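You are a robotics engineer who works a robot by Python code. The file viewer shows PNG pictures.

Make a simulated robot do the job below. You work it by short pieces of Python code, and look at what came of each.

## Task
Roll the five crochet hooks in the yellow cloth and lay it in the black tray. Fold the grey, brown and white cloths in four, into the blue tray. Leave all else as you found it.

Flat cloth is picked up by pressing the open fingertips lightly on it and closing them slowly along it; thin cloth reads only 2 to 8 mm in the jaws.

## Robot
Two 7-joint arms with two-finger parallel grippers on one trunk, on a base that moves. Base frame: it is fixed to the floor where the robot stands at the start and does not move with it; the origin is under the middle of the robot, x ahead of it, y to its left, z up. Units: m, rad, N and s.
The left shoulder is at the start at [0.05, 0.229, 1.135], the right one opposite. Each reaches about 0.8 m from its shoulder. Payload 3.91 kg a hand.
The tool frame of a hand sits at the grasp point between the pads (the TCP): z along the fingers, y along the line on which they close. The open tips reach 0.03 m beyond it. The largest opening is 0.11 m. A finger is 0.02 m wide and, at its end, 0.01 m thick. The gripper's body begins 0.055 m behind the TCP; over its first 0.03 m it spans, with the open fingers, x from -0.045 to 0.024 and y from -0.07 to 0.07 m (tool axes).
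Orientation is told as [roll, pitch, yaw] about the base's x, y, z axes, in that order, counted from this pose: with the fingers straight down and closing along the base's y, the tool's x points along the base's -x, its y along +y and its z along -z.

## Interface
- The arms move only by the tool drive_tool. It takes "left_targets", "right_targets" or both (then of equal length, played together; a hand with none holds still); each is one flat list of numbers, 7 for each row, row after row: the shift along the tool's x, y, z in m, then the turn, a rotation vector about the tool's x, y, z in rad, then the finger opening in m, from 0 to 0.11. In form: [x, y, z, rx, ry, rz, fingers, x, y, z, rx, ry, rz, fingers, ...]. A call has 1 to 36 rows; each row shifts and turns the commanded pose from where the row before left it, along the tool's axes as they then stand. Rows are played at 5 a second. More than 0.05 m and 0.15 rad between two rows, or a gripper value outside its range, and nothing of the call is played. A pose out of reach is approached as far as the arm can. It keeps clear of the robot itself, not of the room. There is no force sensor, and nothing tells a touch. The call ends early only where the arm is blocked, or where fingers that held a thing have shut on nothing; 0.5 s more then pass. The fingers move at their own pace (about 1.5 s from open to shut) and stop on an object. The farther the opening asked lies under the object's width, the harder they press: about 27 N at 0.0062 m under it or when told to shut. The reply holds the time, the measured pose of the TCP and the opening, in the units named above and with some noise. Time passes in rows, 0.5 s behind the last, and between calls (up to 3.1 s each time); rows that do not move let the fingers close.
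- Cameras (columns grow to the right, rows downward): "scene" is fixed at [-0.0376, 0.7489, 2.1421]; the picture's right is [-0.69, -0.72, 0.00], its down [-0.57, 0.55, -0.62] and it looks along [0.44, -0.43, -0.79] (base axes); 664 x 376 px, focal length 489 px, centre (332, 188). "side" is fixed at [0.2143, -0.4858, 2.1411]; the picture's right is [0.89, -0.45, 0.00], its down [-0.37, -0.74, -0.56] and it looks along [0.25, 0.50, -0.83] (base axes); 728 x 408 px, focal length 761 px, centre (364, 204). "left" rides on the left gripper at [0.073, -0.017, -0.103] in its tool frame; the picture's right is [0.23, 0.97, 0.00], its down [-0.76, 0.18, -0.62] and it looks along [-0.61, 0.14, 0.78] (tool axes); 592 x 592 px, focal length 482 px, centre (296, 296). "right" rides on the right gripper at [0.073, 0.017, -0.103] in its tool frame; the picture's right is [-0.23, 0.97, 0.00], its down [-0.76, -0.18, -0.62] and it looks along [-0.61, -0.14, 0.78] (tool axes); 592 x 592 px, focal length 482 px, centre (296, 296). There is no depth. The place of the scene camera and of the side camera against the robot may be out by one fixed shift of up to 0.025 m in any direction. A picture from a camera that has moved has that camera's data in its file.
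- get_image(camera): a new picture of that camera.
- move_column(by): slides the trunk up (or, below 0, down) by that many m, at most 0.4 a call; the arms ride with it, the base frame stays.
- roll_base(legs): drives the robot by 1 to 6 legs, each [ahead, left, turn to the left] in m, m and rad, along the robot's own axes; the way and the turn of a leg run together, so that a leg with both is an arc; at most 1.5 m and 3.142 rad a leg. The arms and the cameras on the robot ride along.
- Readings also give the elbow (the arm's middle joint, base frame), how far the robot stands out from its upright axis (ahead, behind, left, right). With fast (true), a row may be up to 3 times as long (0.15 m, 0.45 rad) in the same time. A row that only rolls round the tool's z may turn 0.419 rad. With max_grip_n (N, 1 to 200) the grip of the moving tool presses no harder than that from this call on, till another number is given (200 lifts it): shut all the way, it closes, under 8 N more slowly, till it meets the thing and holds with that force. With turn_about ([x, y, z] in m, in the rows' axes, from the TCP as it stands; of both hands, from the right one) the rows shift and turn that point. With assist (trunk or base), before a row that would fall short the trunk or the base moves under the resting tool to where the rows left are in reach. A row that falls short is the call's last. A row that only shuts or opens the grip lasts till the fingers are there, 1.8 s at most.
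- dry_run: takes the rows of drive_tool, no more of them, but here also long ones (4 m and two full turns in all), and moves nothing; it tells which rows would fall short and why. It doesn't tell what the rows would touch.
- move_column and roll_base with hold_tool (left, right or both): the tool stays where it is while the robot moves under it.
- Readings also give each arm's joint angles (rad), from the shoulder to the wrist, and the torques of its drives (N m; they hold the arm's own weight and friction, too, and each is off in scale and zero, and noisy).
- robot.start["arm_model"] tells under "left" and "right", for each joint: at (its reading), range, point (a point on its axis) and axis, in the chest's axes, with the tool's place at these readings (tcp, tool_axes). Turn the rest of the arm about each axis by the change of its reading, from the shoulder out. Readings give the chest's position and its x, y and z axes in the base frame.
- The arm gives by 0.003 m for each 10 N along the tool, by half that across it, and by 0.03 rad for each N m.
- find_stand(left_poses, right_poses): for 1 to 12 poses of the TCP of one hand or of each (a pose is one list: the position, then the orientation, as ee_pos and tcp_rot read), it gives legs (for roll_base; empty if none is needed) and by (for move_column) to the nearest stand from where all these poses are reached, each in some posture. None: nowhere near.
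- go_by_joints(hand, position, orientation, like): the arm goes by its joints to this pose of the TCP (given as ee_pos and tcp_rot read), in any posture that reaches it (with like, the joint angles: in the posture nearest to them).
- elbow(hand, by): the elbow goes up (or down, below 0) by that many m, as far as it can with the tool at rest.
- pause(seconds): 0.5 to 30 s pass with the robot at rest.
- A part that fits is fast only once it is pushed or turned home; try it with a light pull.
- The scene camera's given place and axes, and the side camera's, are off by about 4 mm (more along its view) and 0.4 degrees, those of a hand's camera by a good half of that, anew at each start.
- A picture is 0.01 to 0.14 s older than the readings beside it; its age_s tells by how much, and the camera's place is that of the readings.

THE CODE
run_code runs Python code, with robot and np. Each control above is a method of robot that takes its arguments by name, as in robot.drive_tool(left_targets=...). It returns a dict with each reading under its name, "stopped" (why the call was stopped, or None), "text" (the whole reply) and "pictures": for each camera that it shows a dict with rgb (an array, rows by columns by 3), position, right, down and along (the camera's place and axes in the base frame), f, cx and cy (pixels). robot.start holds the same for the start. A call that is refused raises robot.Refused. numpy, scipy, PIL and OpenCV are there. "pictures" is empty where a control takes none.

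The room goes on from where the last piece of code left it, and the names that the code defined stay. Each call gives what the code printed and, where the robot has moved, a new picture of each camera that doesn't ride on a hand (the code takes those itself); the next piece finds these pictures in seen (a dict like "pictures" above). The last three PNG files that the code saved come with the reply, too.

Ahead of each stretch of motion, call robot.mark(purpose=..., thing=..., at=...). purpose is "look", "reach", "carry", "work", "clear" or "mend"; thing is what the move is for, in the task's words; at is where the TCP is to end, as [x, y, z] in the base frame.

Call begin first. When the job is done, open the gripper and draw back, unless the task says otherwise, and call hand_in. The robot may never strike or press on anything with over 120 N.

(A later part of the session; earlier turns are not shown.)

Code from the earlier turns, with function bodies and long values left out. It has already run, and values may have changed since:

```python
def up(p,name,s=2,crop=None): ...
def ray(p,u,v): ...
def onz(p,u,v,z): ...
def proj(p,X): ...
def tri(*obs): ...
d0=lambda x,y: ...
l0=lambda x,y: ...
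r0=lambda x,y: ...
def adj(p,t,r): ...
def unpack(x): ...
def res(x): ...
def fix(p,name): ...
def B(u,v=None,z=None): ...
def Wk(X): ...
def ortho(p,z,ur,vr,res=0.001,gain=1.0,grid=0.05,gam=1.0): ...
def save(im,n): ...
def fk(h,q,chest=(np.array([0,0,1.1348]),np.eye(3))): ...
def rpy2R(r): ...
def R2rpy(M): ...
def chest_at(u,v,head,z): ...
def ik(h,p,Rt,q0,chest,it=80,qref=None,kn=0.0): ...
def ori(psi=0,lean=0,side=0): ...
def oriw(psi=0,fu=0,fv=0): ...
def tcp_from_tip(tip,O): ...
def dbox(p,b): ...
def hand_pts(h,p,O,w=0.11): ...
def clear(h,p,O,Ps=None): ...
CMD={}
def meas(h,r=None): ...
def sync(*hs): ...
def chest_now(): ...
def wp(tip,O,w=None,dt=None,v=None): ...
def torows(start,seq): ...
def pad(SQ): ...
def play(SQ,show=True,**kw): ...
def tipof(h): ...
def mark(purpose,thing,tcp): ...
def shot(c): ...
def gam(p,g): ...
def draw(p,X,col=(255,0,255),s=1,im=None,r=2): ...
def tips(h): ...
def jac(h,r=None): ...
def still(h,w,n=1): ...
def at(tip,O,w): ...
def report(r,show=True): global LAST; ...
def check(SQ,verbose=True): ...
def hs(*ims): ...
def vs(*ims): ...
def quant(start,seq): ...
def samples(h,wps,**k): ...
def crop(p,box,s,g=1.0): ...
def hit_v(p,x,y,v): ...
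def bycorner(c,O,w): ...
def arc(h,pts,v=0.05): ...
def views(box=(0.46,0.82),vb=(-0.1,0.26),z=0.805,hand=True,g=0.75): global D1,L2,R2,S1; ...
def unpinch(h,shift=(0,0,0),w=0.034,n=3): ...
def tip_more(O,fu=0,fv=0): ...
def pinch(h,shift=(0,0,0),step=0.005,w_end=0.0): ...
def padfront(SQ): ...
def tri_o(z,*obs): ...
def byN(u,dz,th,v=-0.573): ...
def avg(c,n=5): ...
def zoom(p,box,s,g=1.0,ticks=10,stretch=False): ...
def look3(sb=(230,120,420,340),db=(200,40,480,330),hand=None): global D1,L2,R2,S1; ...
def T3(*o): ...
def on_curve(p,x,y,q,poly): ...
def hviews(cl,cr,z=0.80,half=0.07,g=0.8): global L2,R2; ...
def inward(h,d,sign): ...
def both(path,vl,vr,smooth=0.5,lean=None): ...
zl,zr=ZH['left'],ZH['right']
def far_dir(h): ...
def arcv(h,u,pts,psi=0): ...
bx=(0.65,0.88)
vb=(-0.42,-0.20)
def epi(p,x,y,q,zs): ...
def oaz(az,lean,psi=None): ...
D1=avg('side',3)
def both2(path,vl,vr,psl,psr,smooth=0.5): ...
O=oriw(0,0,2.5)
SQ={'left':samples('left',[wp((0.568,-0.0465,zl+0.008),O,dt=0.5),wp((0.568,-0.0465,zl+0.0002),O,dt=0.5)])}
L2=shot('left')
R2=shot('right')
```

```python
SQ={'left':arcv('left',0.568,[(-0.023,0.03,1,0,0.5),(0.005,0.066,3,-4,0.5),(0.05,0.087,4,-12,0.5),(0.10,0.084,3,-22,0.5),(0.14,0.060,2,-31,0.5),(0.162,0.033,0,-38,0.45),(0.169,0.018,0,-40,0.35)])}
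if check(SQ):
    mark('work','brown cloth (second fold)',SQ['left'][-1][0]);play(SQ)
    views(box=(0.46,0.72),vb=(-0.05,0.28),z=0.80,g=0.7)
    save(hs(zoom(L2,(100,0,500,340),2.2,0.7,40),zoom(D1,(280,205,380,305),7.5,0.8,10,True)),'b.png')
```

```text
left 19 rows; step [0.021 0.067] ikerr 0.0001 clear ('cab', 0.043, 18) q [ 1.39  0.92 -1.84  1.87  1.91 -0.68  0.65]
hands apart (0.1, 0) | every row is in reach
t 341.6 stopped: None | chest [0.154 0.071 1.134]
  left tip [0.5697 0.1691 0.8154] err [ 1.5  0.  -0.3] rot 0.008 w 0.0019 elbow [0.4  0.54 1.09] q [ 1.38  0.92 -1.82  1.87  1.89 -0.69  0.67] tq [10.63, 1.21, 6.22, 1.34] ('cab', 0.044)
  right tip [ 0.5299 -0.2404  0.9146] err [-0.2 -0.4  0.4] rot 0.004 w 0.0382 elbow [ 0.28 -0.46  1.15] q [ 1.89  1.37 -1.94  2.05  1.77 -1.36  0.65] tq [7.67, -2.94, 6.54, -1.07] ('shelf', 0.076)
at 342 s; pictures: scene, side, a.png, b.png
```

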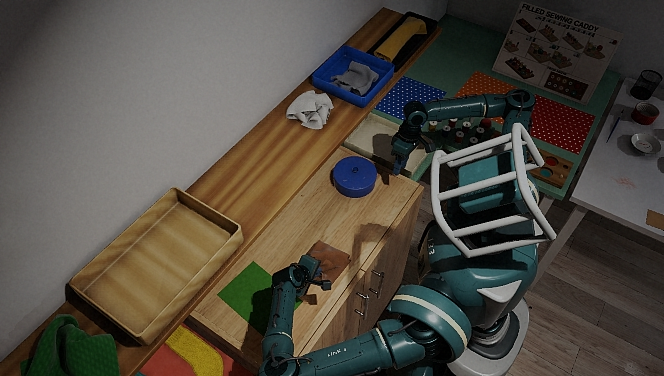

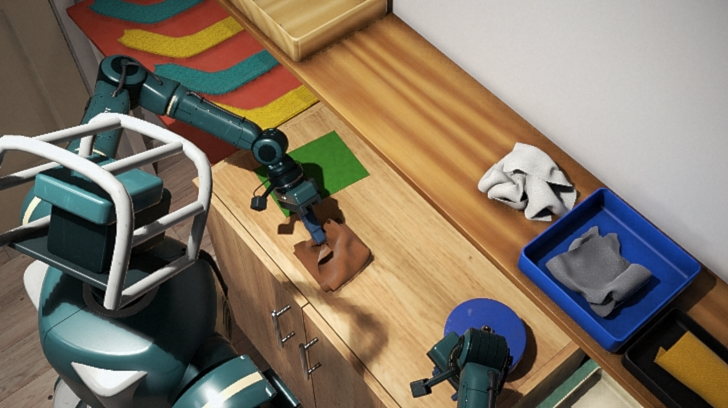

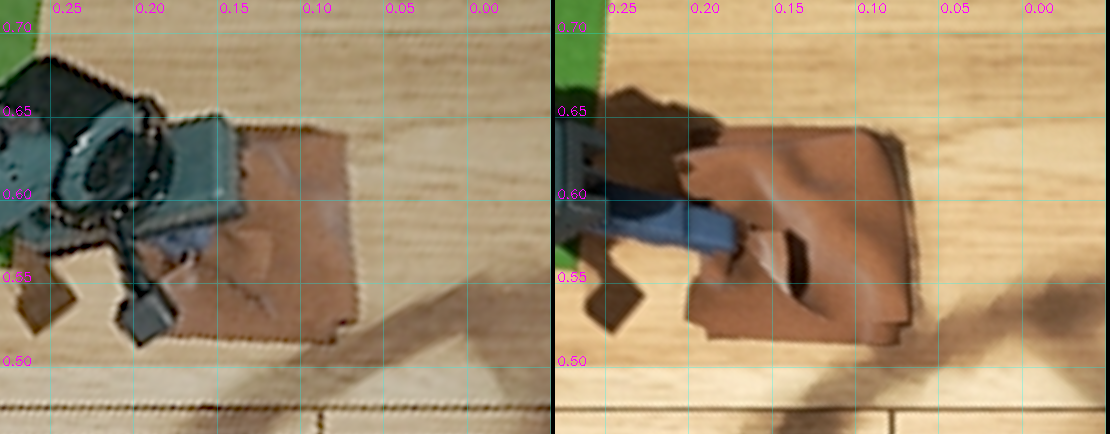

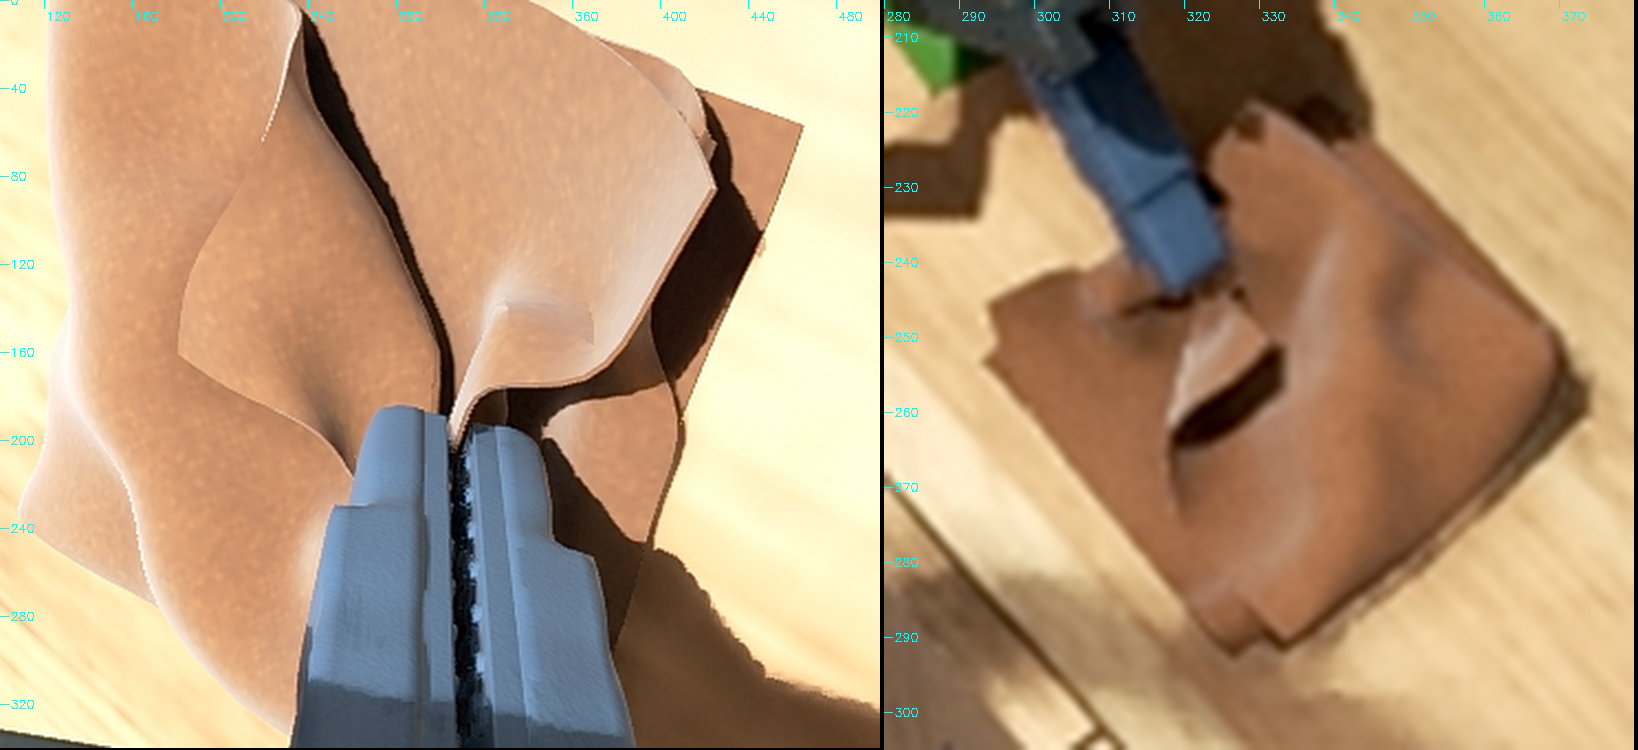

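```python
h='left'
s0=samples(h,[wp((0.568,0.173,zl+0.014),oriw(0,0,-40),dt=0.3)],smooth=0.2)
p,O,w=s0[-1];d=-O[:,1]
s1=[(p+d*0.005,O,0.012),(p+d*0.008,O,0.018),(p+d*0.008,O,0.018)]
t=s1[-1][0]+0.03*O[:,2]
s2=samples(h,[wp(t+[0,0.028,-0.001],oriw(0,0,-30),dt=0.7),wp(t+[-0.005,0.04,0.03],oriw(0,0,-18),dt=0.6)],start=s1[-1])
SQ={h:s0+s1+s2}
if check(SQ):
    mark('clear','brown cloth',SQ['left'][-1][0]);play(SQ)
    views(box=(0.46,0.72),vb=(-0.05,0.28),z=0.80,g=0.7)
    save(hs(zoom(L2,(0,0,400,340),2.2,0.9,40),zoom(D1,(280,205,380,305),7.5,0.8,10,True)),'b.png')
    S1=avg('scene',8);D1=avg('side',6)
    save(hs(zoom(S1,(280,82,340,136),14,1.6,10,True),zoom(D1,(470,135,585,230),8,1.8,10,True)),'c.png')
```

```text
left 15 rows; step [0.011 0.065] ikerr 0.0001 clear ('cab', 0.039, 2) q [ 1.65  0.87 -1.93  1.98  1.66 -1.    1.05]
hands apart (0.361, 14) | every row is in reach
t 345.0 stopped: None | chest [0.154 0.071 1.137]
  left tip [0.5651 0.207  0.8464] err [ 1.9 -0.  -0.5] rot 0.008 w 0.0179 elbow [0.42 0.52 1.15] q [ 1.66  0.85 -1.96  1.97  1.66 -0.98  1.05] tq [11.65, -0.35, 6.26, 0.13] ('shelf', 0.054)
  right tip [ 0.5298 -0.2403  0.9144] err [-0.3 -0.3  0.2] rot 0.004 w 0.0382 elbow [ 0.28 -0.46  1.15] q [ 1.88  1.37 -1.94  2.05  1.76 -1.35  0.65] tq [8.25, -2.69, 6.75, -1.2] ('shelf', 0.076)
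at 345 s; pictures: scene, side, a.png, b.png, c.png
```

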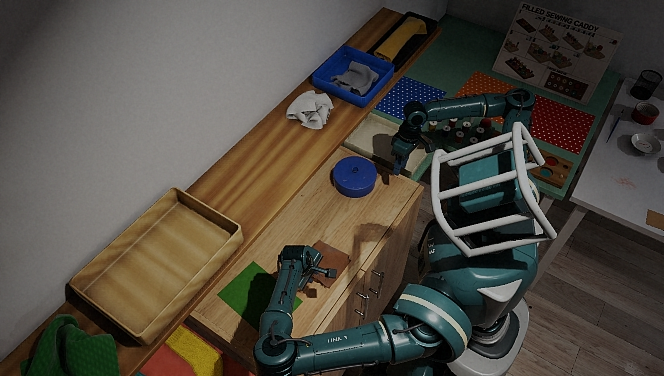

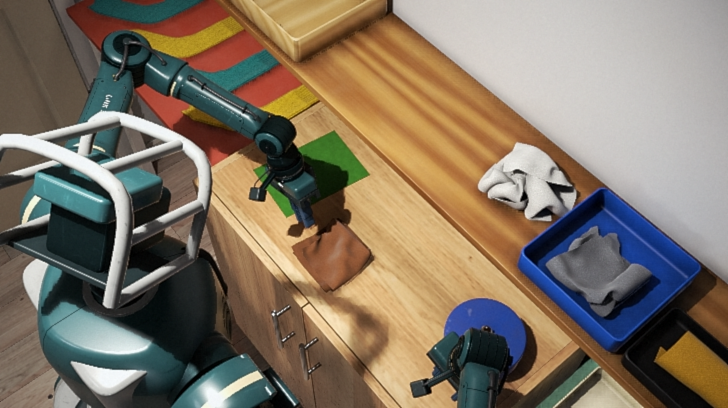

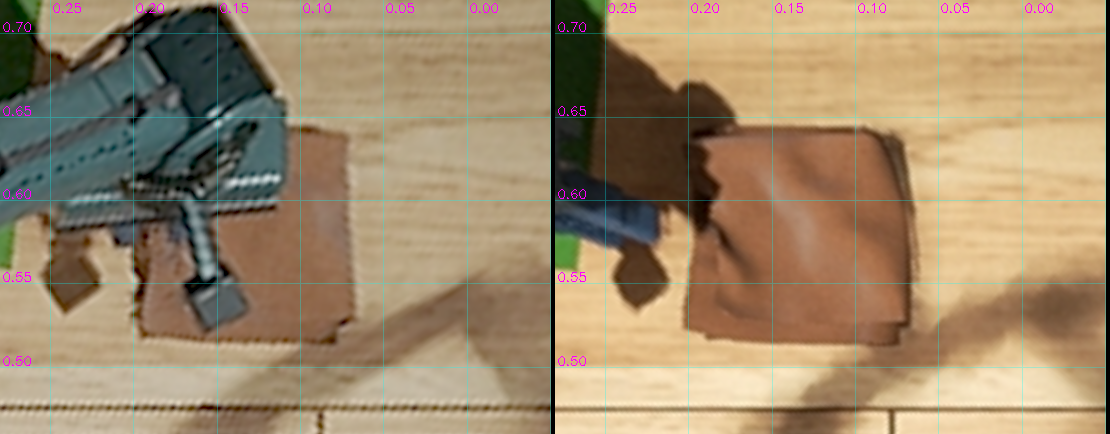

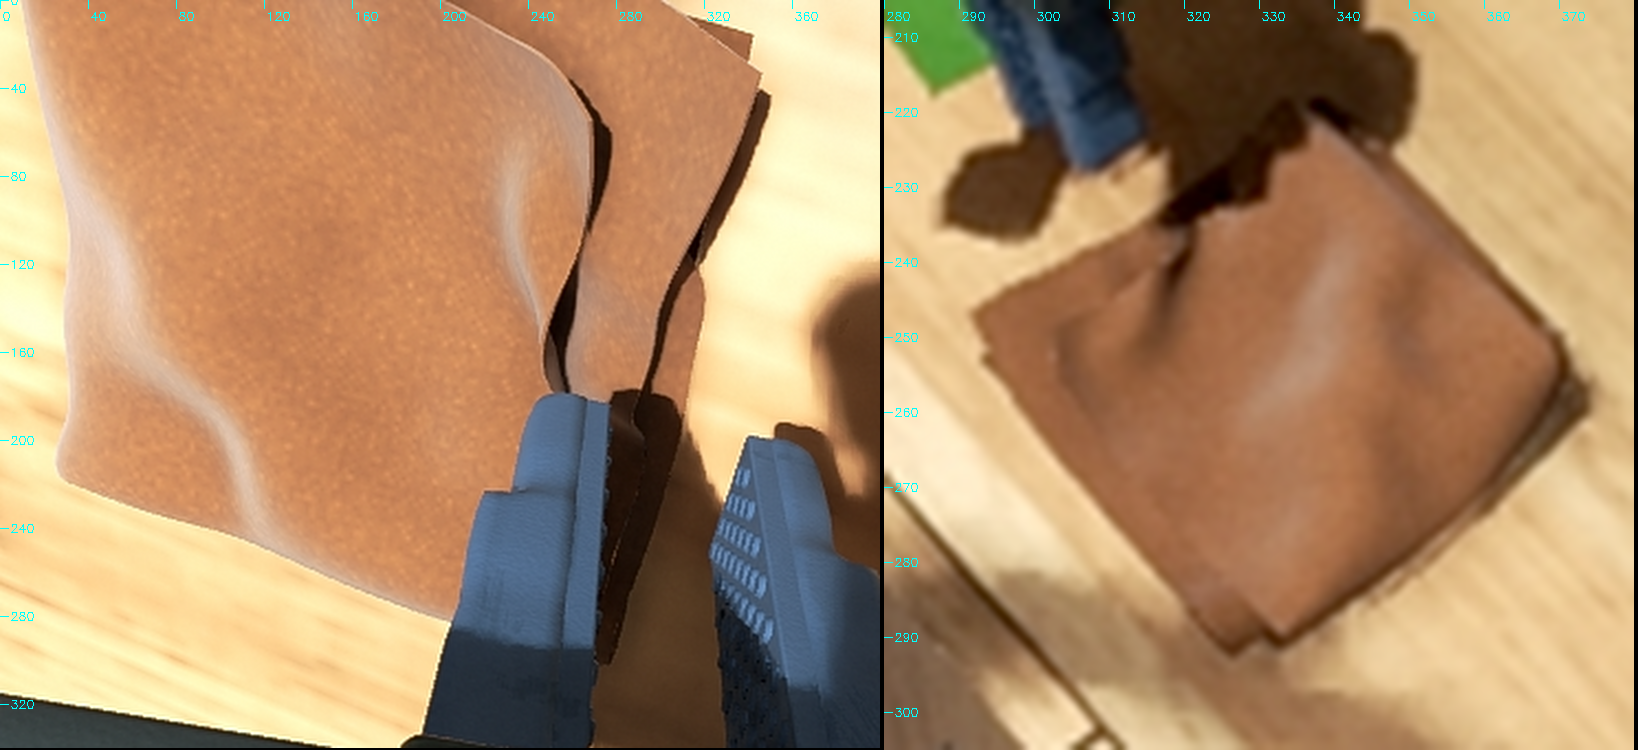

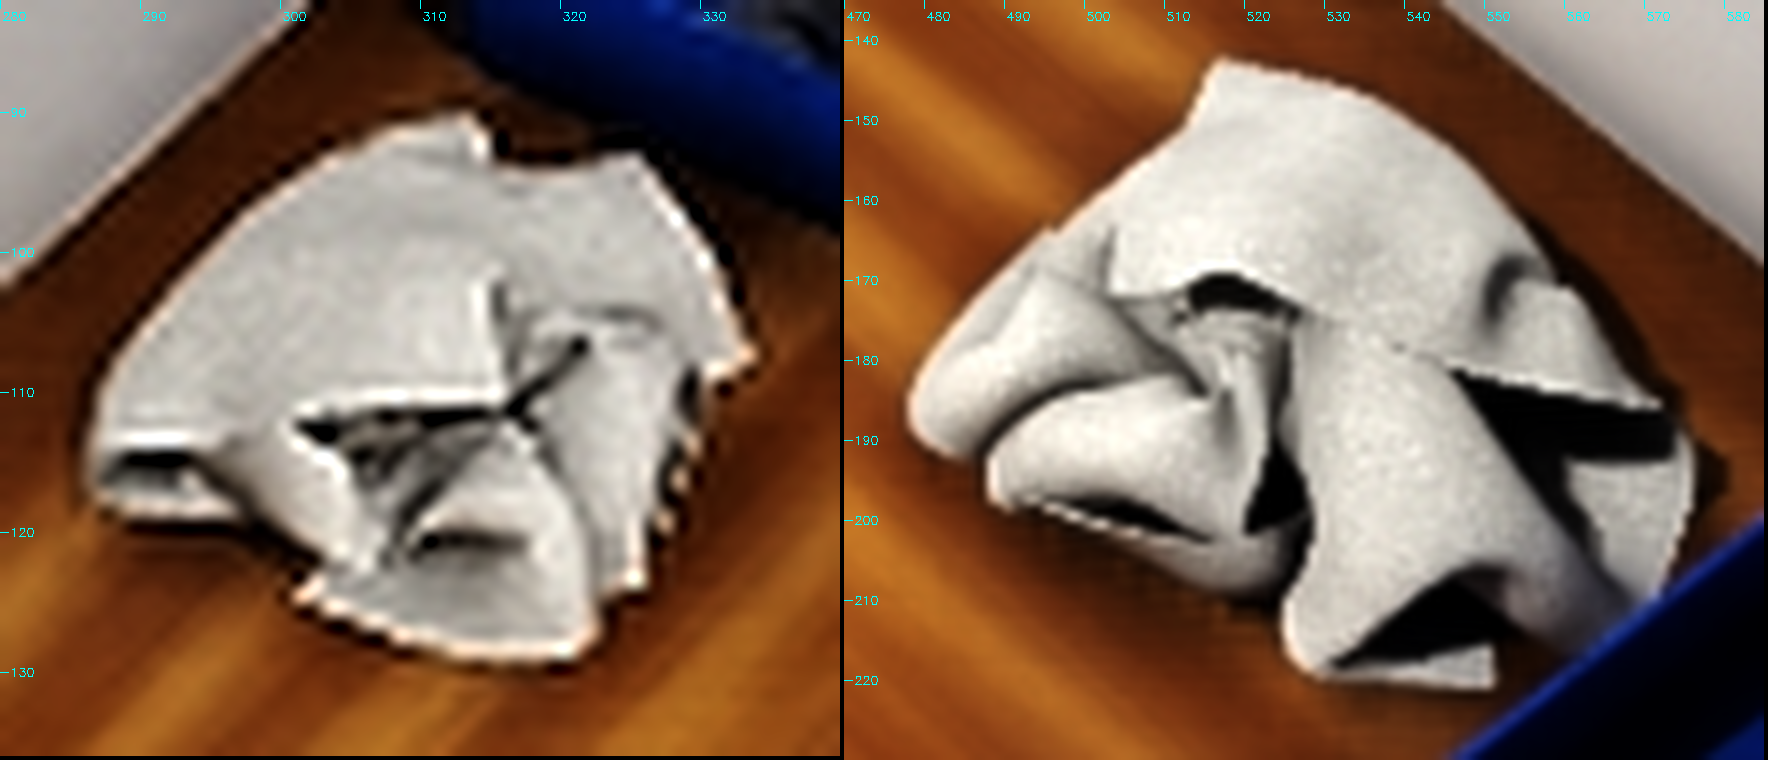

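```python
SQ={'left':samples('left',[wp((0.545,0.26,0.94),oriw(-38,2,-34),0.028,dt=1.3),wp((0.545,0.30,1.04),oriw(-90,0,-58),0.042,dt=1.7)]),
    'right':samples('right',[wp((0.563,-0.02,zr+0.072),oriw(0,2,6),dt=1.7),wp((0.578,0.082,zr+0.038),oriw(0,0,3),dt=1.0)],delay=0.5)}
if check(SQ):
    mark('reach','brown cloth (spine)',SQ['right'][-1][0]);play(SQ)
    R2=shot('right');save(hs(gam(R2,0.7)['rgb'],ortho(R2,0.803,(0.50,0.66),(0.03,0.19),0.00027,grid=0.01,gam=0.8)),'b.png')
```

```text
left 18 rows; step [0.017 0.115] ikerr 0.0002 clear ('shelf', 0.036, 11) q [ 1.66  1.43 -1.6   1.89  2.54 -1.21 -1.27]
right 18 rows; step [0.027 0.013] ikerr 0.0001 clear ('shelf', 0.041, 16) q [ 1.64  0.22 -1.91  1.64  1.63 -1.19  1.4 ]
hands apart (0.236, 17) | every row is in reach
t 349.3 stopped: None | chest [0.154 0.071 1.135]
  left tip [0.5465 0.2997 1.0398] err [ 1.4 -0.3 -0.2] rot 0.003 w 0.0419 elbow [0.27 0.6  1.14] q [ 1.64  1.42 -1.57  1.89  2.54 -1.21 -1.26] tq [7.06, -0.9, 6.64, -0.44] ('shelf', 0.039)
  right tip [0.5775 0.0817 0.8381] err [-0.6 -0.5  0.8] rot 0.008 w 0.0382 elbow [ 0.51 -0.21  1.16] q [ 1.67  0.22 -1.93  1.65  1.65 -1.17  1.4 ] tq [13.34, -0.1, 6.54, -1.19] ('shelf', 0.042)
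at 349 s; pictures: scene, side, b.png
```

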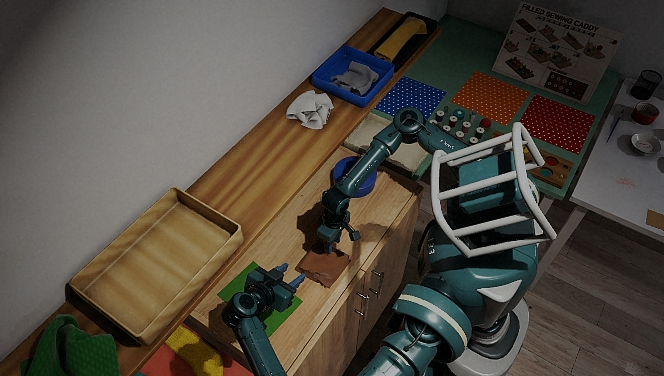

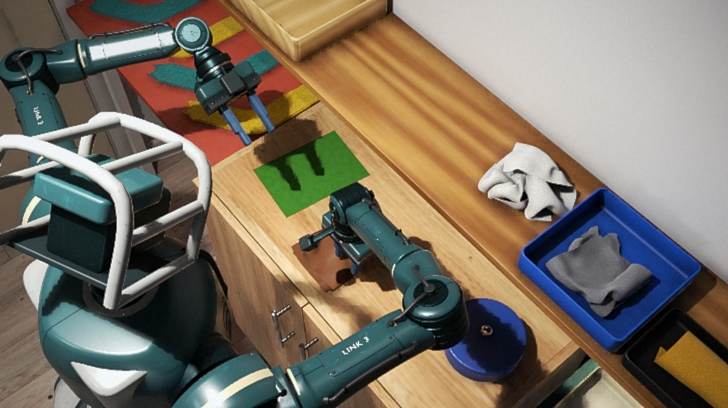

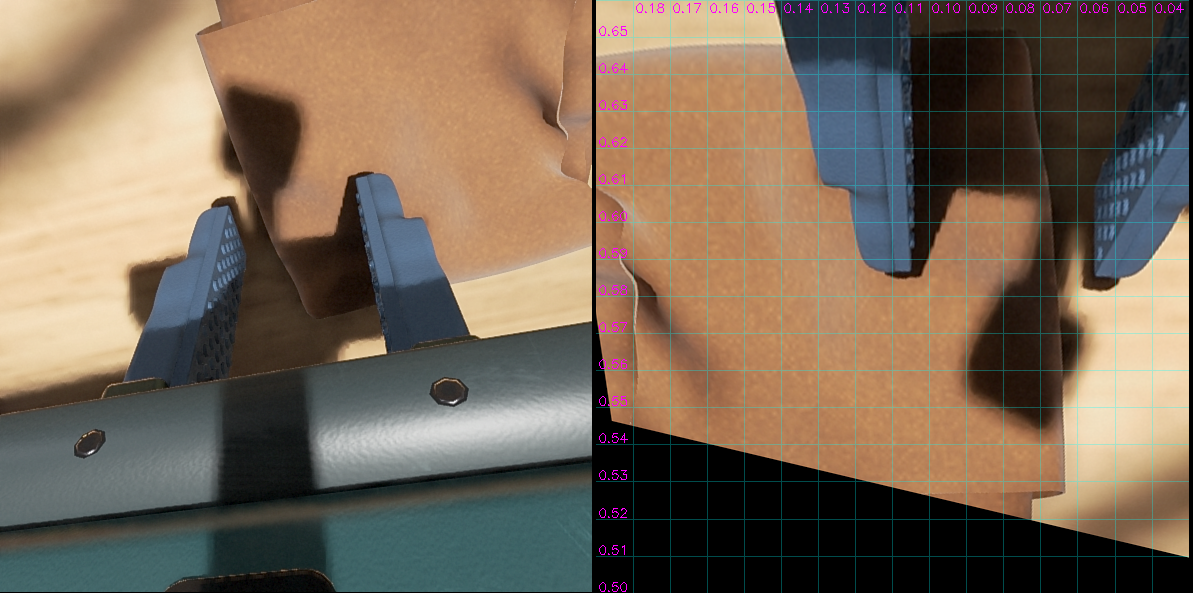

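```python
O=oriw(0,0,3)
SQ={'right':samples('right',[wp((0.579,0.079,zr+0.009),O,dt=0.5),wp((0.579,0.079,zr+0.0004),O,dt=0.5)])}
if check(SQ):
    mark('reach','brown cloth (spine)',SQ['right'][-1][0]+[0,0.015,0]);play(SQ)
    Ra=shot('right')
    play({'right':pinch('right',(0,0.015,0.0))})
    R2=shot('right');save(hs(gam(Ra,0.7)['rgb'],gam(R2,0.7)['rgb']),'b.png')
```

```text
right 7 rows; step [0.011 0.   ] ikerr 0.0002 clear ('shelf', 0.043, 0) q [ 1.6   0.2  -1.98  1.6   1.6  -1.12  1.39]
hands apart (0.237, 0) | every row is in reach
t 351.0 stopped: None | chest [0.154 0.071 1.135]
  left tip [0.5463 0.2997 1.0397] err [ 1.2 -0.4 -0.2] rot 0.005 w 0.0419 elbow [0.27 0.6  1.14] q [ 1.64  1.42 -1.57  1.89  2.54 -1.21 -1.26] tq [7.42, -0.74, 6.28, -0.04] ('shelf', 0.039)
  right tip [0.5792 0.0786 0.8003] err [ 0.3 -0.4  0.7] rot 0.003 w 0.0382 elbow [ 0.51 -0.2   1.13] q [ 1.59  0.2  -1.97  1.6   1.59 -1.13  1.39] tq [12.98, -0.56, 6.02, -0.92] ('shelf', 0.064)
t 352.8 stopped: None | chest [0.154 0.071 1.136]
  left tip [0.5462 0.2996 1.0397] err [ 1.1 -0.5 -0.2] rot 0.005 w 0.0419 elbow [0.27 0.6  1.14] q [ 1.64  1.42 -1.57  1.89  2.54 -1.21 -1.26] tq [7.39, -0.46, 6.33, -0.16] ('shelf', 0.039)
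  right tip [0.5786 0.0937 0.8015] err [-0.4 -0.3  1.9] rot 0.003 w 0.0088 elbow [ 0.51 -0.19  1.13] q [ 1.58  0.16 -1.96  1.57  1.6  -1.14  1.4 ] tq [12.79, -0.68, 6.17, -0.91] ('shelf', 0.064)
at 353 s; pictures: scene, side, b.png
```

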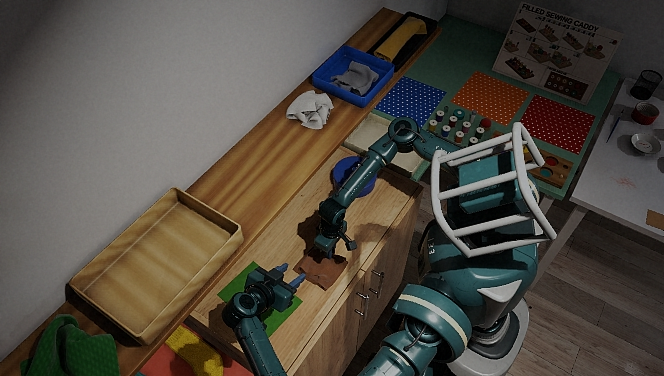

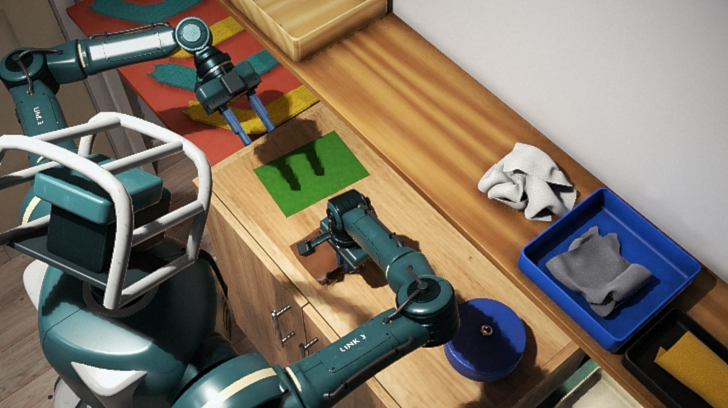

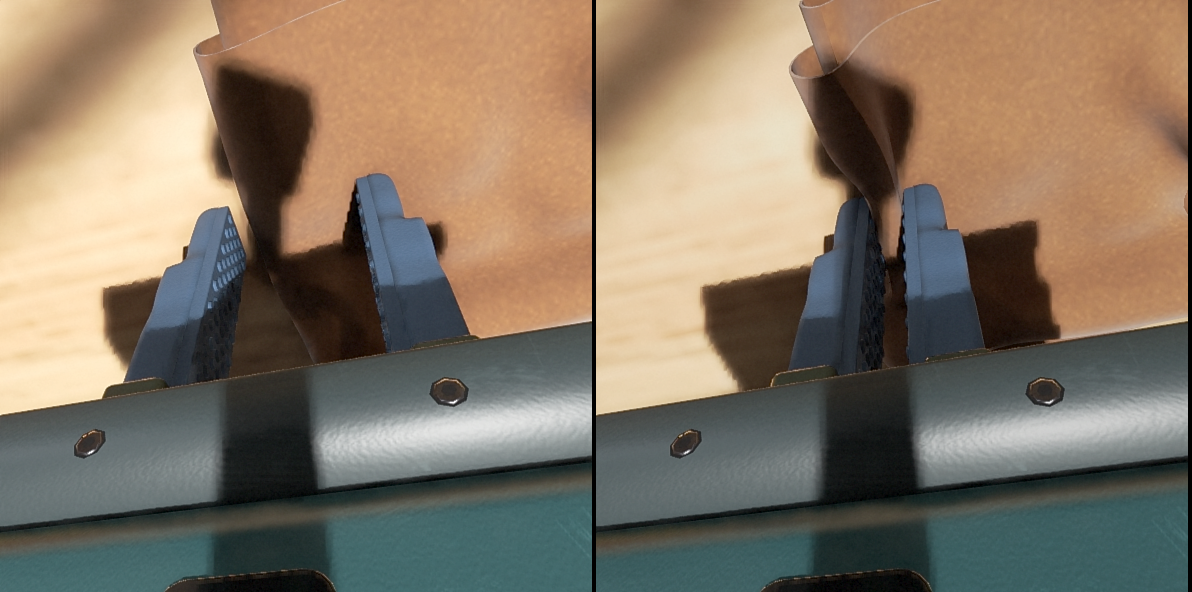

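```python
SQ={'right':samples('right',[wp((0.570,0.106,0.855),oriw(0,3,3),dt=0.8),wp((0.545,0.08,0.94),oriw(-4,8,3),dt=0.7),wp((0.545,-0.09,1.12),oriw(-30,14,0),dt=1.4),wp((0.59,-0.24,1.305),oriw(-62,24,0),dt=1.4),wp((0.73,-0.30,1.305),oriw(-86,33,0),dt=1.1),wp((0.79,-0.31,1.28),oriw(-90,35,0),dt=0.7)],smooth=0.6)}
if check(SQ):
    mark('carry','brown cloth to the blue tray',SQ['right'][-1][0]);play(SQ)
    S1=avg('scene',6);D1=avg('side',3);R2=shot('right')
    save(hs(zoom(S1,(300,15,400,115),7,0.6,10),zoom(D1,(570,170,720,340),4,0.7,10)),'a.png')
    save(gam(R2,0.8)['rgb'],'b.png')
```

```text
right 34 rows; step [0.035 0.082] ikerr 0.0002 clear ('shelf', 0.052, 4) q [ 2.24  0.62 -1.72  0.74  1.69 -1.53  1.68]
hands apart (0.209, 7) | every row is in reach
t 360.1 stopped: None | chest [0.154 0.071 1.135]
  left tip [0.5463 0.2997 1.0397] err [ 1.2 -0.4 -0.2] rot 0.005 w 0.0419 elbow [0.27 0.6  1.14] q [ 1.64  1.42 -1.57  1.89  2.54 -1.21 -1.26] tq [7.4, -0.74, 6.22, -0.28] ('shelf', 0.039)
  right tip [ 0.7894 -0.3091  1.2813] err [-0.7  1.   1.2] rot 0.006 w 0.0029 elbow [ 0.41 -0.32  1.3 ] q [ 2.24  0.63 -1.7   0.75  1.66 -1.54  1.68] tq [13.6, -3.34, 4.16, -1.75] ('wall', 0.094)
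at 360 s; pictures: scene, side, a.png, b.png
```

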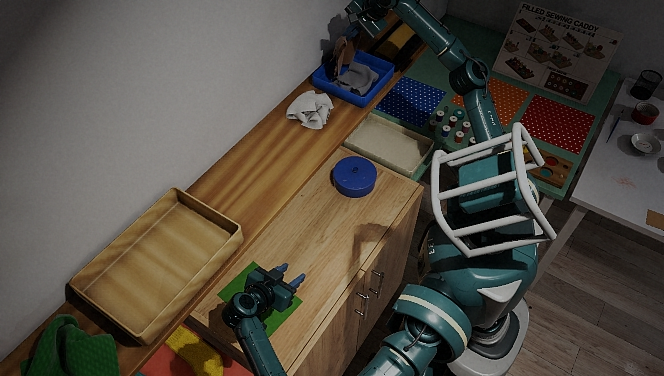

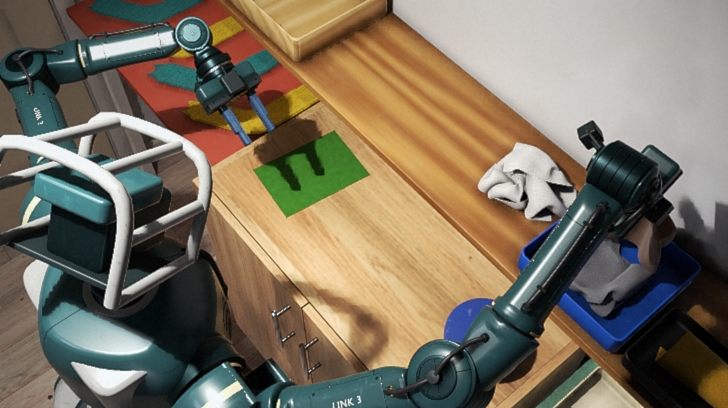

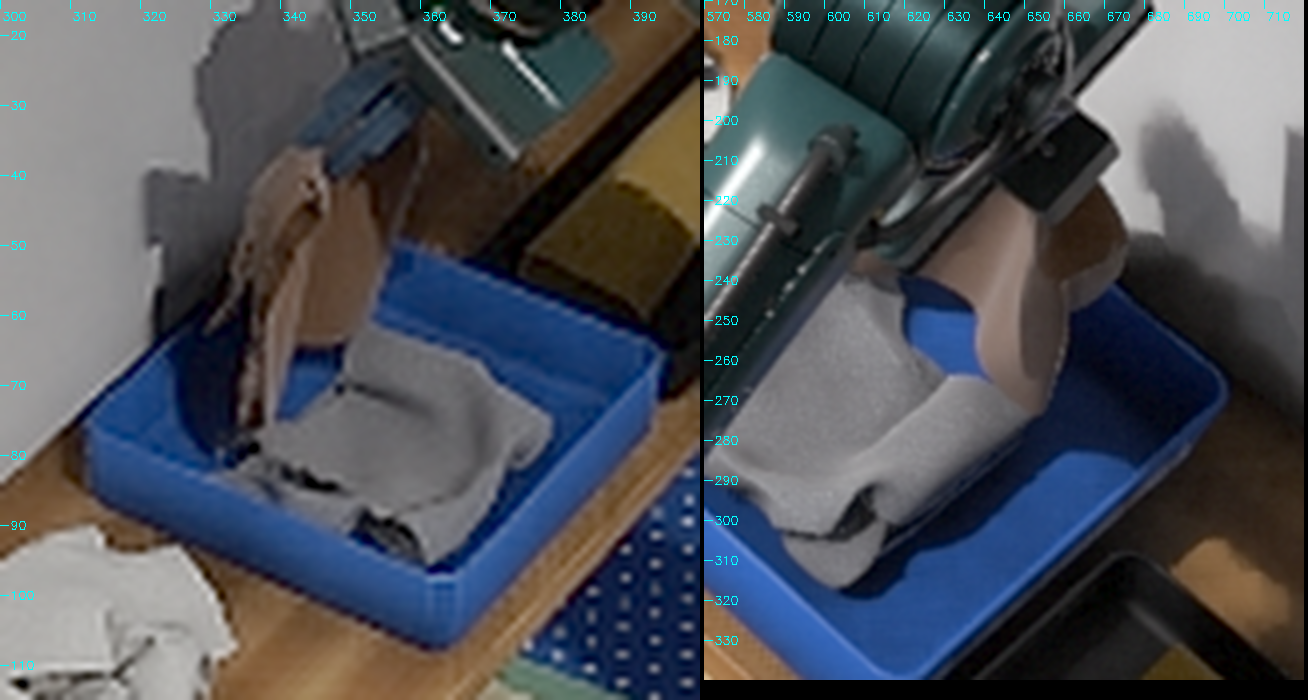

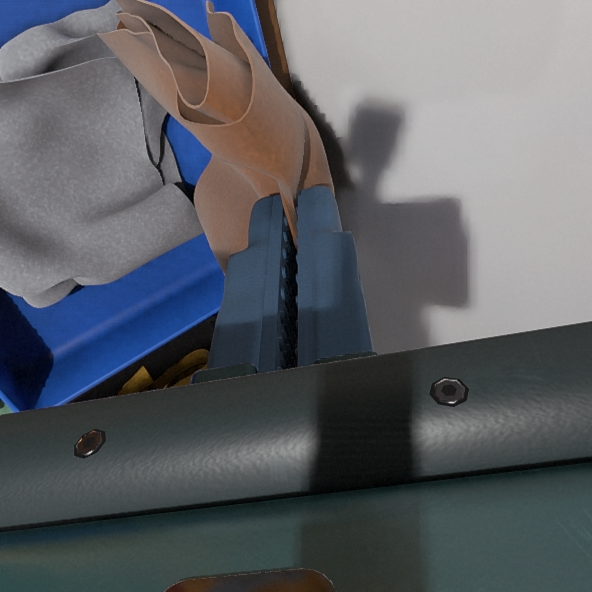

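```python
print(T3((R2,99,35),(S1,336.5,76.5)),T3((R2,116,14),(S1,335,76)),T3((R2,208,3),(S1,329,62)))
print(on_curve(D1,654,274,R2,[(225,272),(205,235),(195,200),(200,175),(212,155)]),on_curve(D1,638,255,R2,[(225,272),(205,235),(195,200),(200,175),(212,155)]))
print(on_curve(S1,347,64.5,D1,[(638,245),(638,258),(645,268),(654,274)]))
save(zoom(R2,(80,0,350,280),3,0.8,20),'b.png')
```

```text
(array([ 0.7862, -0.255 ,  1.1723]), [0.0041, 0.0041]) (array([ 0.7925, -0.2512,  1.1748]), [0.0011, 0.0011]) (array([ 0.8154, -0.2539,  1.2148]), [0.002, 0.002])
(array([ 0.7936, -0.3675,  1.1692]), 0.4) (array([ 0.8061, -0.3307,  1.162 ]), 0.1)
(array([ 0.801 , -0.3311,  1.163 ]), 1.8)
at 360 s; pictures: b.png
```

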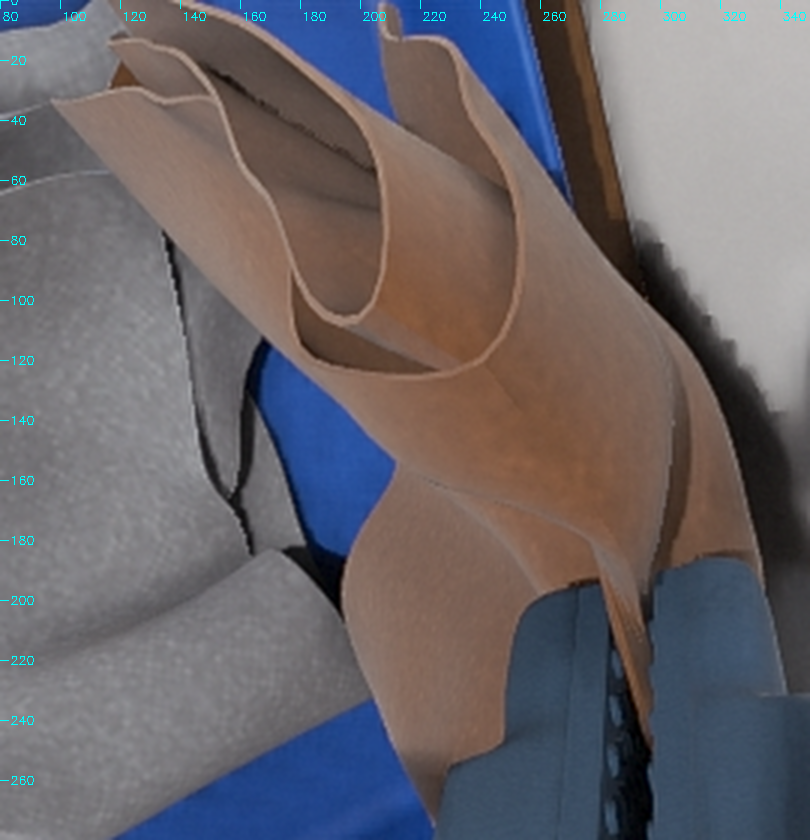

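```python
SQ={'right':samples('right',[wp((0.822,-0.31,1.270),oriw(-90,42,0),dt=0.6),wp((0.815,-0.31,1.251),oriw(-90,44,0),dt=0.45),wp((0.778,-0.31,1.238),oriw(-90,44,0),dt=0.5),wp((0.743,-0.31,1.212),oriw(-90,41,0),dt=0.5),wp((0.724,-0.31,1.183),oriw(-90,34,0),dt=0.5),wp((0.719,-0.31,1.163),oriw(-90,26,0),dt=0.5)],smooth=0.4)}
if check(SQ):
    mark('carry','brown cloth into the blue tray',SQ['right'][-1][0]);play(SQ)
    S1=avg('scene',6);D1=avg('side',3);R2=shot('right')
    save(hs(ortho(S1,1.145,bx,vb,0.0004,grid=0.02,gam=0.5),ortho(D1,1.145,bx,vb,0.0004,grid=0.02,gam=0.6),ortho(R2,1.15,bx,vb,0.0004,grid=0.02,gam=0.7)),'a.png')
    save(gam(R2,0.7)['rgb'],'b.png')
```

```text
right 18 rows; step [0.016 0.053] ikerr 0.0002 clear ('blue', 0.054, 17) q [ 2.19  0.97 -1.77  1.36  1.67 -1.53  1.95]
hands apart (0.581, 17) | every row is in reach
t 364.4 stopped: None | chest [0.154 0.071 1.134]
  left tip [0.5463 0.2997 1.0397] err [ 1.2 -0.4 -0.2] rot 0.005 w 0.0419 elbow [0.27 0.6  1.14] q [ 1.64  1.42 -1.57  1.89  2.54 -1.21 -1.26] tq [7.35, -0.71, 6.29, -0.22] ('shelf', 0.039)
  right tip [ 0.7192 -0.3093  1.1645] err [0.2 0.7 1.4] rot 0.007 w 0.0029 elbow [ 0.36 -0.4   1.25] q [ 2.21  0.96 -1.79  1.36  1.69 -1.53  1.94] tq [11.06, -4.09, 6.12, -2.09] ('blue', 0.055)
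at 364 s; pictures: scene, side, a.png, b.png
```

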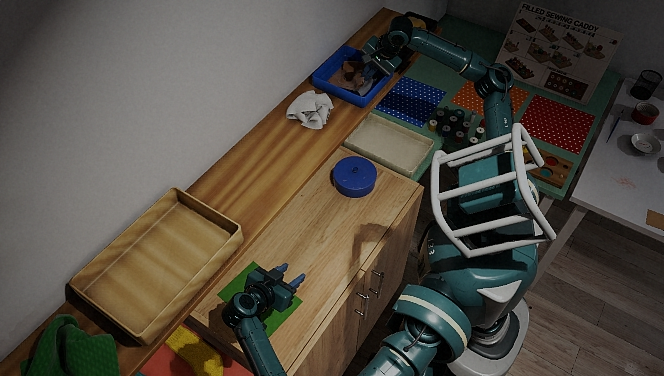

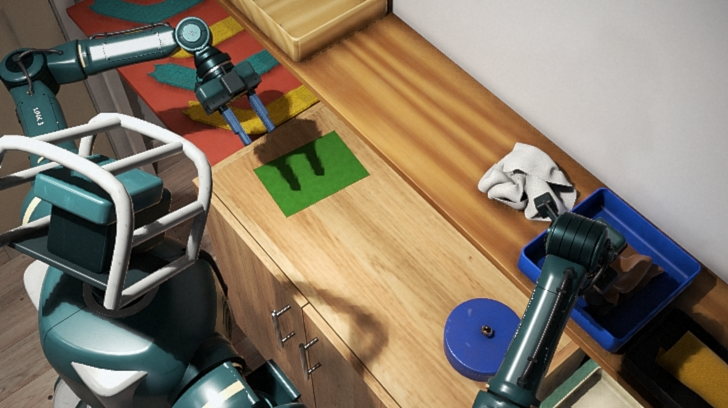

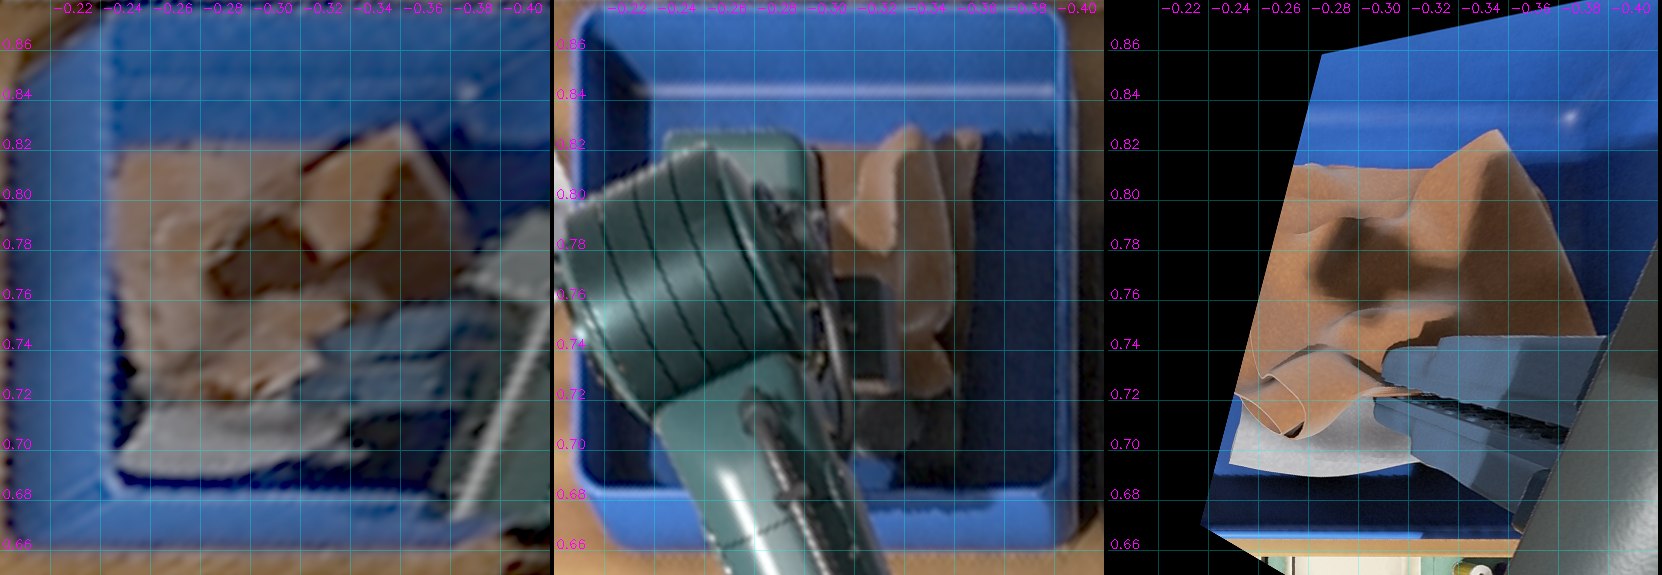

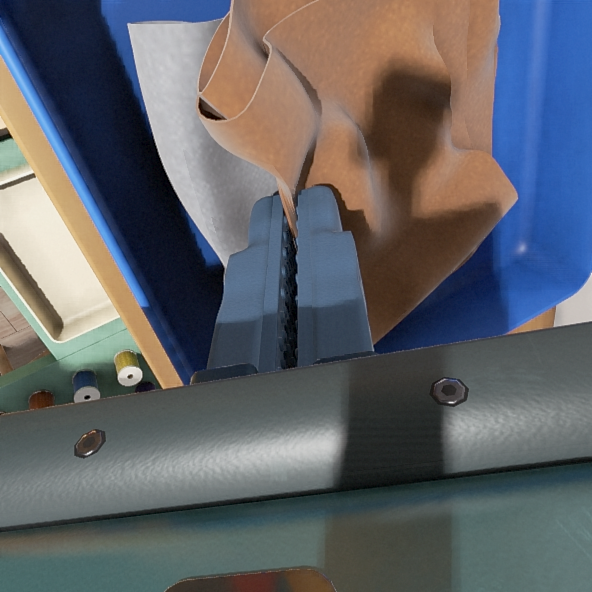

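```python
h='right'
s0=samples(h,[wp((0.711,-0.31,1.151),oriw(-90,18,0),dt=0.6)],smooth=0.2)
p,O,w=s0[-1];d=O[:,1]*np.sign(O[0,1])
s1=[(p+d*0.003,O,0.012),(p+d*0.006,O,0.02),(p+d*0.006,O,0.02)]
t=s1[-1][0]+0.03*O[:,2]
s2=samples(h,[wp(t+[-0.008,0,0.035],oriw(-90,16,0),dt=0.6),wp((0.70,-0.28,1.24),oriw(-76,18,0),0.03,dt=0.7)],start=s1[-1])
SQ={h:s0+s1+s2}
if check(SQ):
    mark('clear','brown cloth',SQ[h][-1][0]);play(SQ)
    S1=avg('scene',6);D1=avg('side',3);R2=shot('right')
    save(hs(ortho(S1,1.148,bx,vb,0.0004,grid=0.02,gam=0.5),ortho(D1,1.148,bx,vb,0.0004,grid=0.02,gam=0.6),ortho(R2,1.152,bx,vb,0.0004,grid=0.02,gam=0.7)),'a.png')
    save(gam(R2,0.7)['rgb'],'b.png')
```

```text
right 16 rows; step [0.016 0.065] ikerr 0.0002 clear ('blue', 0.051, 2) q [ 2.3   0.74 -1.75  1.07  1.79 -1.8   1.65]
hands apart (0.577, 15) | every row is in reach
t 367.9 stopped: None | chest [0.154 0.071 1.135]
  left tip [0.5463 0.2997 1.0397] err [ 1.2 -0.4 -0.2] rot 0.005 w 0.0419 elbow [0.27 0.6  1.14] q [ 1.64  1.42 -1.57  1.89  2.54 -1.21 -1.26] tq [7.63, -0.59, 6.39, -0.16] ('shelf', 0.039)
  right tip [ 0.6994 -0.2804  1.2416] err [-0.8 -0.5  1.6] rot 0.006 w 0.0301 elbow [ 0.39 -0.35  1.29] q [ 2.3   0.75 -1.74  1.07  1.78 -1.8   1.65] tq [12.07, -4.3, 4.91, -2.2] ('blue', 0.14)
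at 368 s; pictures: scene, side, a.png, b.png
```

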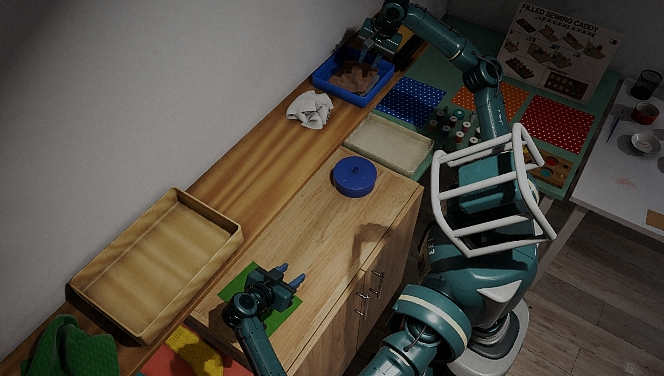

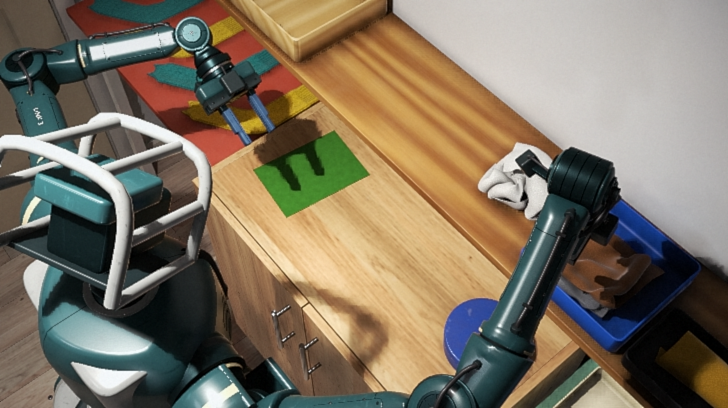

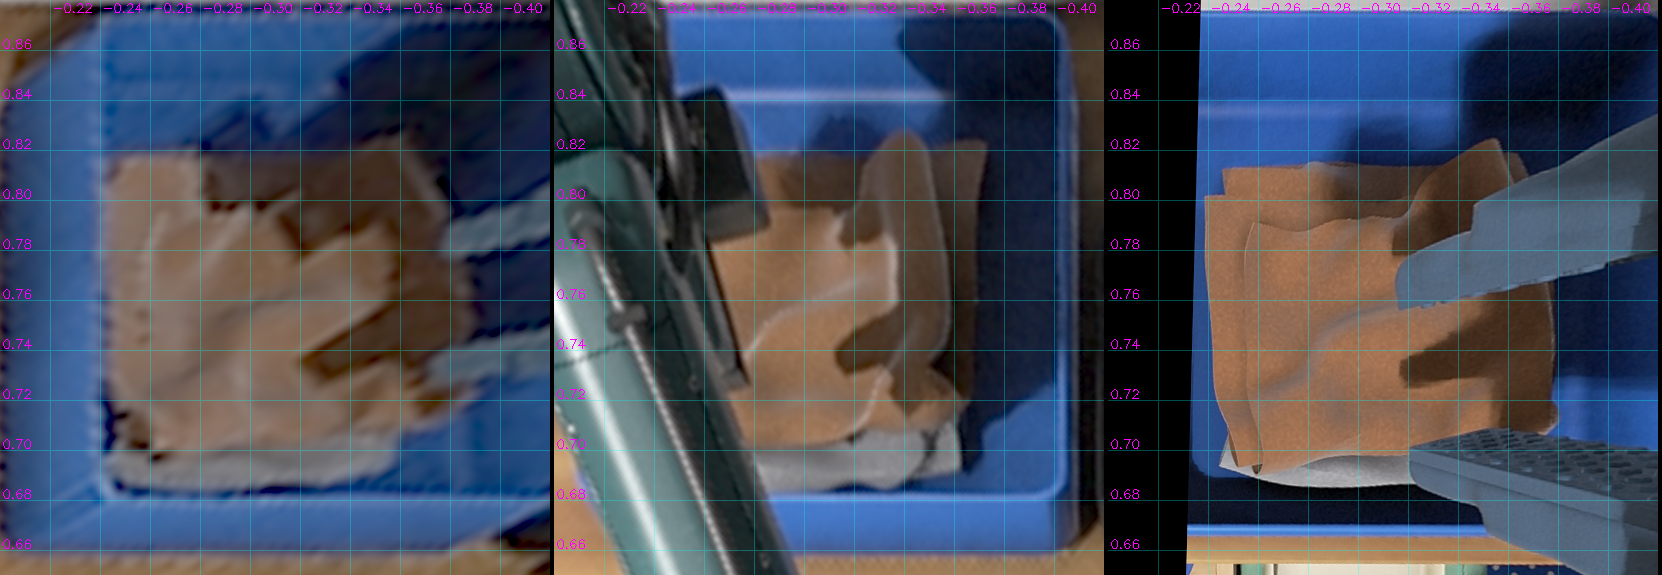

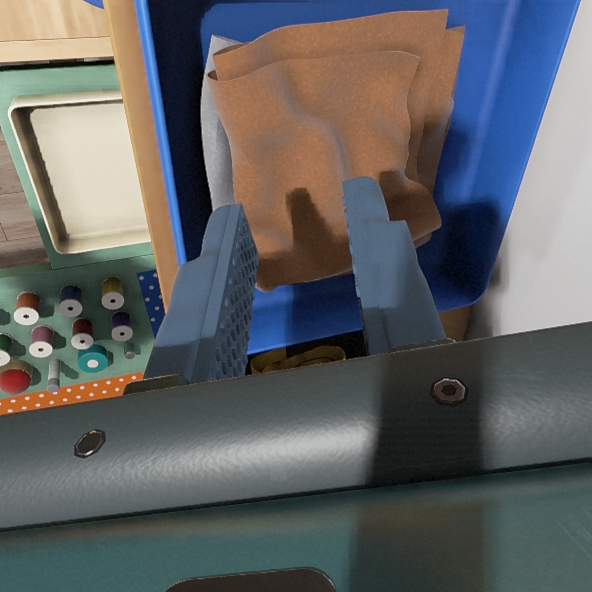

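```python
SQ={'right':samples('right',[wp((0.725,-0.15,1.235),oriw(0,20,0),0.036,dt=2.2)])}
if check(SQ):
    mark('reach','white cloth (corner)',SQ['right'][-1][0]);play(SQ)
    R2=avg('right',2);S1=avg('scene',6);D1=avg('side',3)
    save(zoom(R2,(100,0,520,260),3.6,1.6,20),'b.png')
    save(hs(ortho(R2,1.135,(0.69,0.89),(-0.23,-0.02),0.0003,grid=0.02,gam=1.6),zoom(S1,(280,82,340,136),12,1.3,10,True)),'a.png')
```

```text
right 13 rows; step [0.012 0.121] ikerr 0.0002 clear ('wall', 0.131, 4) q [ 2.22  0.52 -1.66  1.1   1.77 -1.74  0.58]
hands apart (0.47, 12) | every row is in reach
t 371.0 stopped: None | chest [0.154 0.071 1.135]
  left tip [0.5463 0.2997 1.0396] err [ 1.2 -0.4 -0.3] rot 0.005 w 0.0419 elbow [0.27 0.6  1.14] q [ 1.64  1.42 -1.57  1.89  2.54 -1.21 -1.26] tq [7.38, -0.57, 6.31, -0.16] ('shelf', 0.039)
  right tip [ 0.7248 -0.1498  1.2366] err [-0.2  0.1  1.6] rot 0.003 w 0.0339 elbow [ 0.43 -0.3   1.3 ] q [ 2.22  0.52 -1.66  1.09  1.78 -1.74  0.58] tq [13.76, -2.39, 5.32, -2.84] ('blue', 0.136)
at 371 s; pictures: scene, side, b.png, a.png
```

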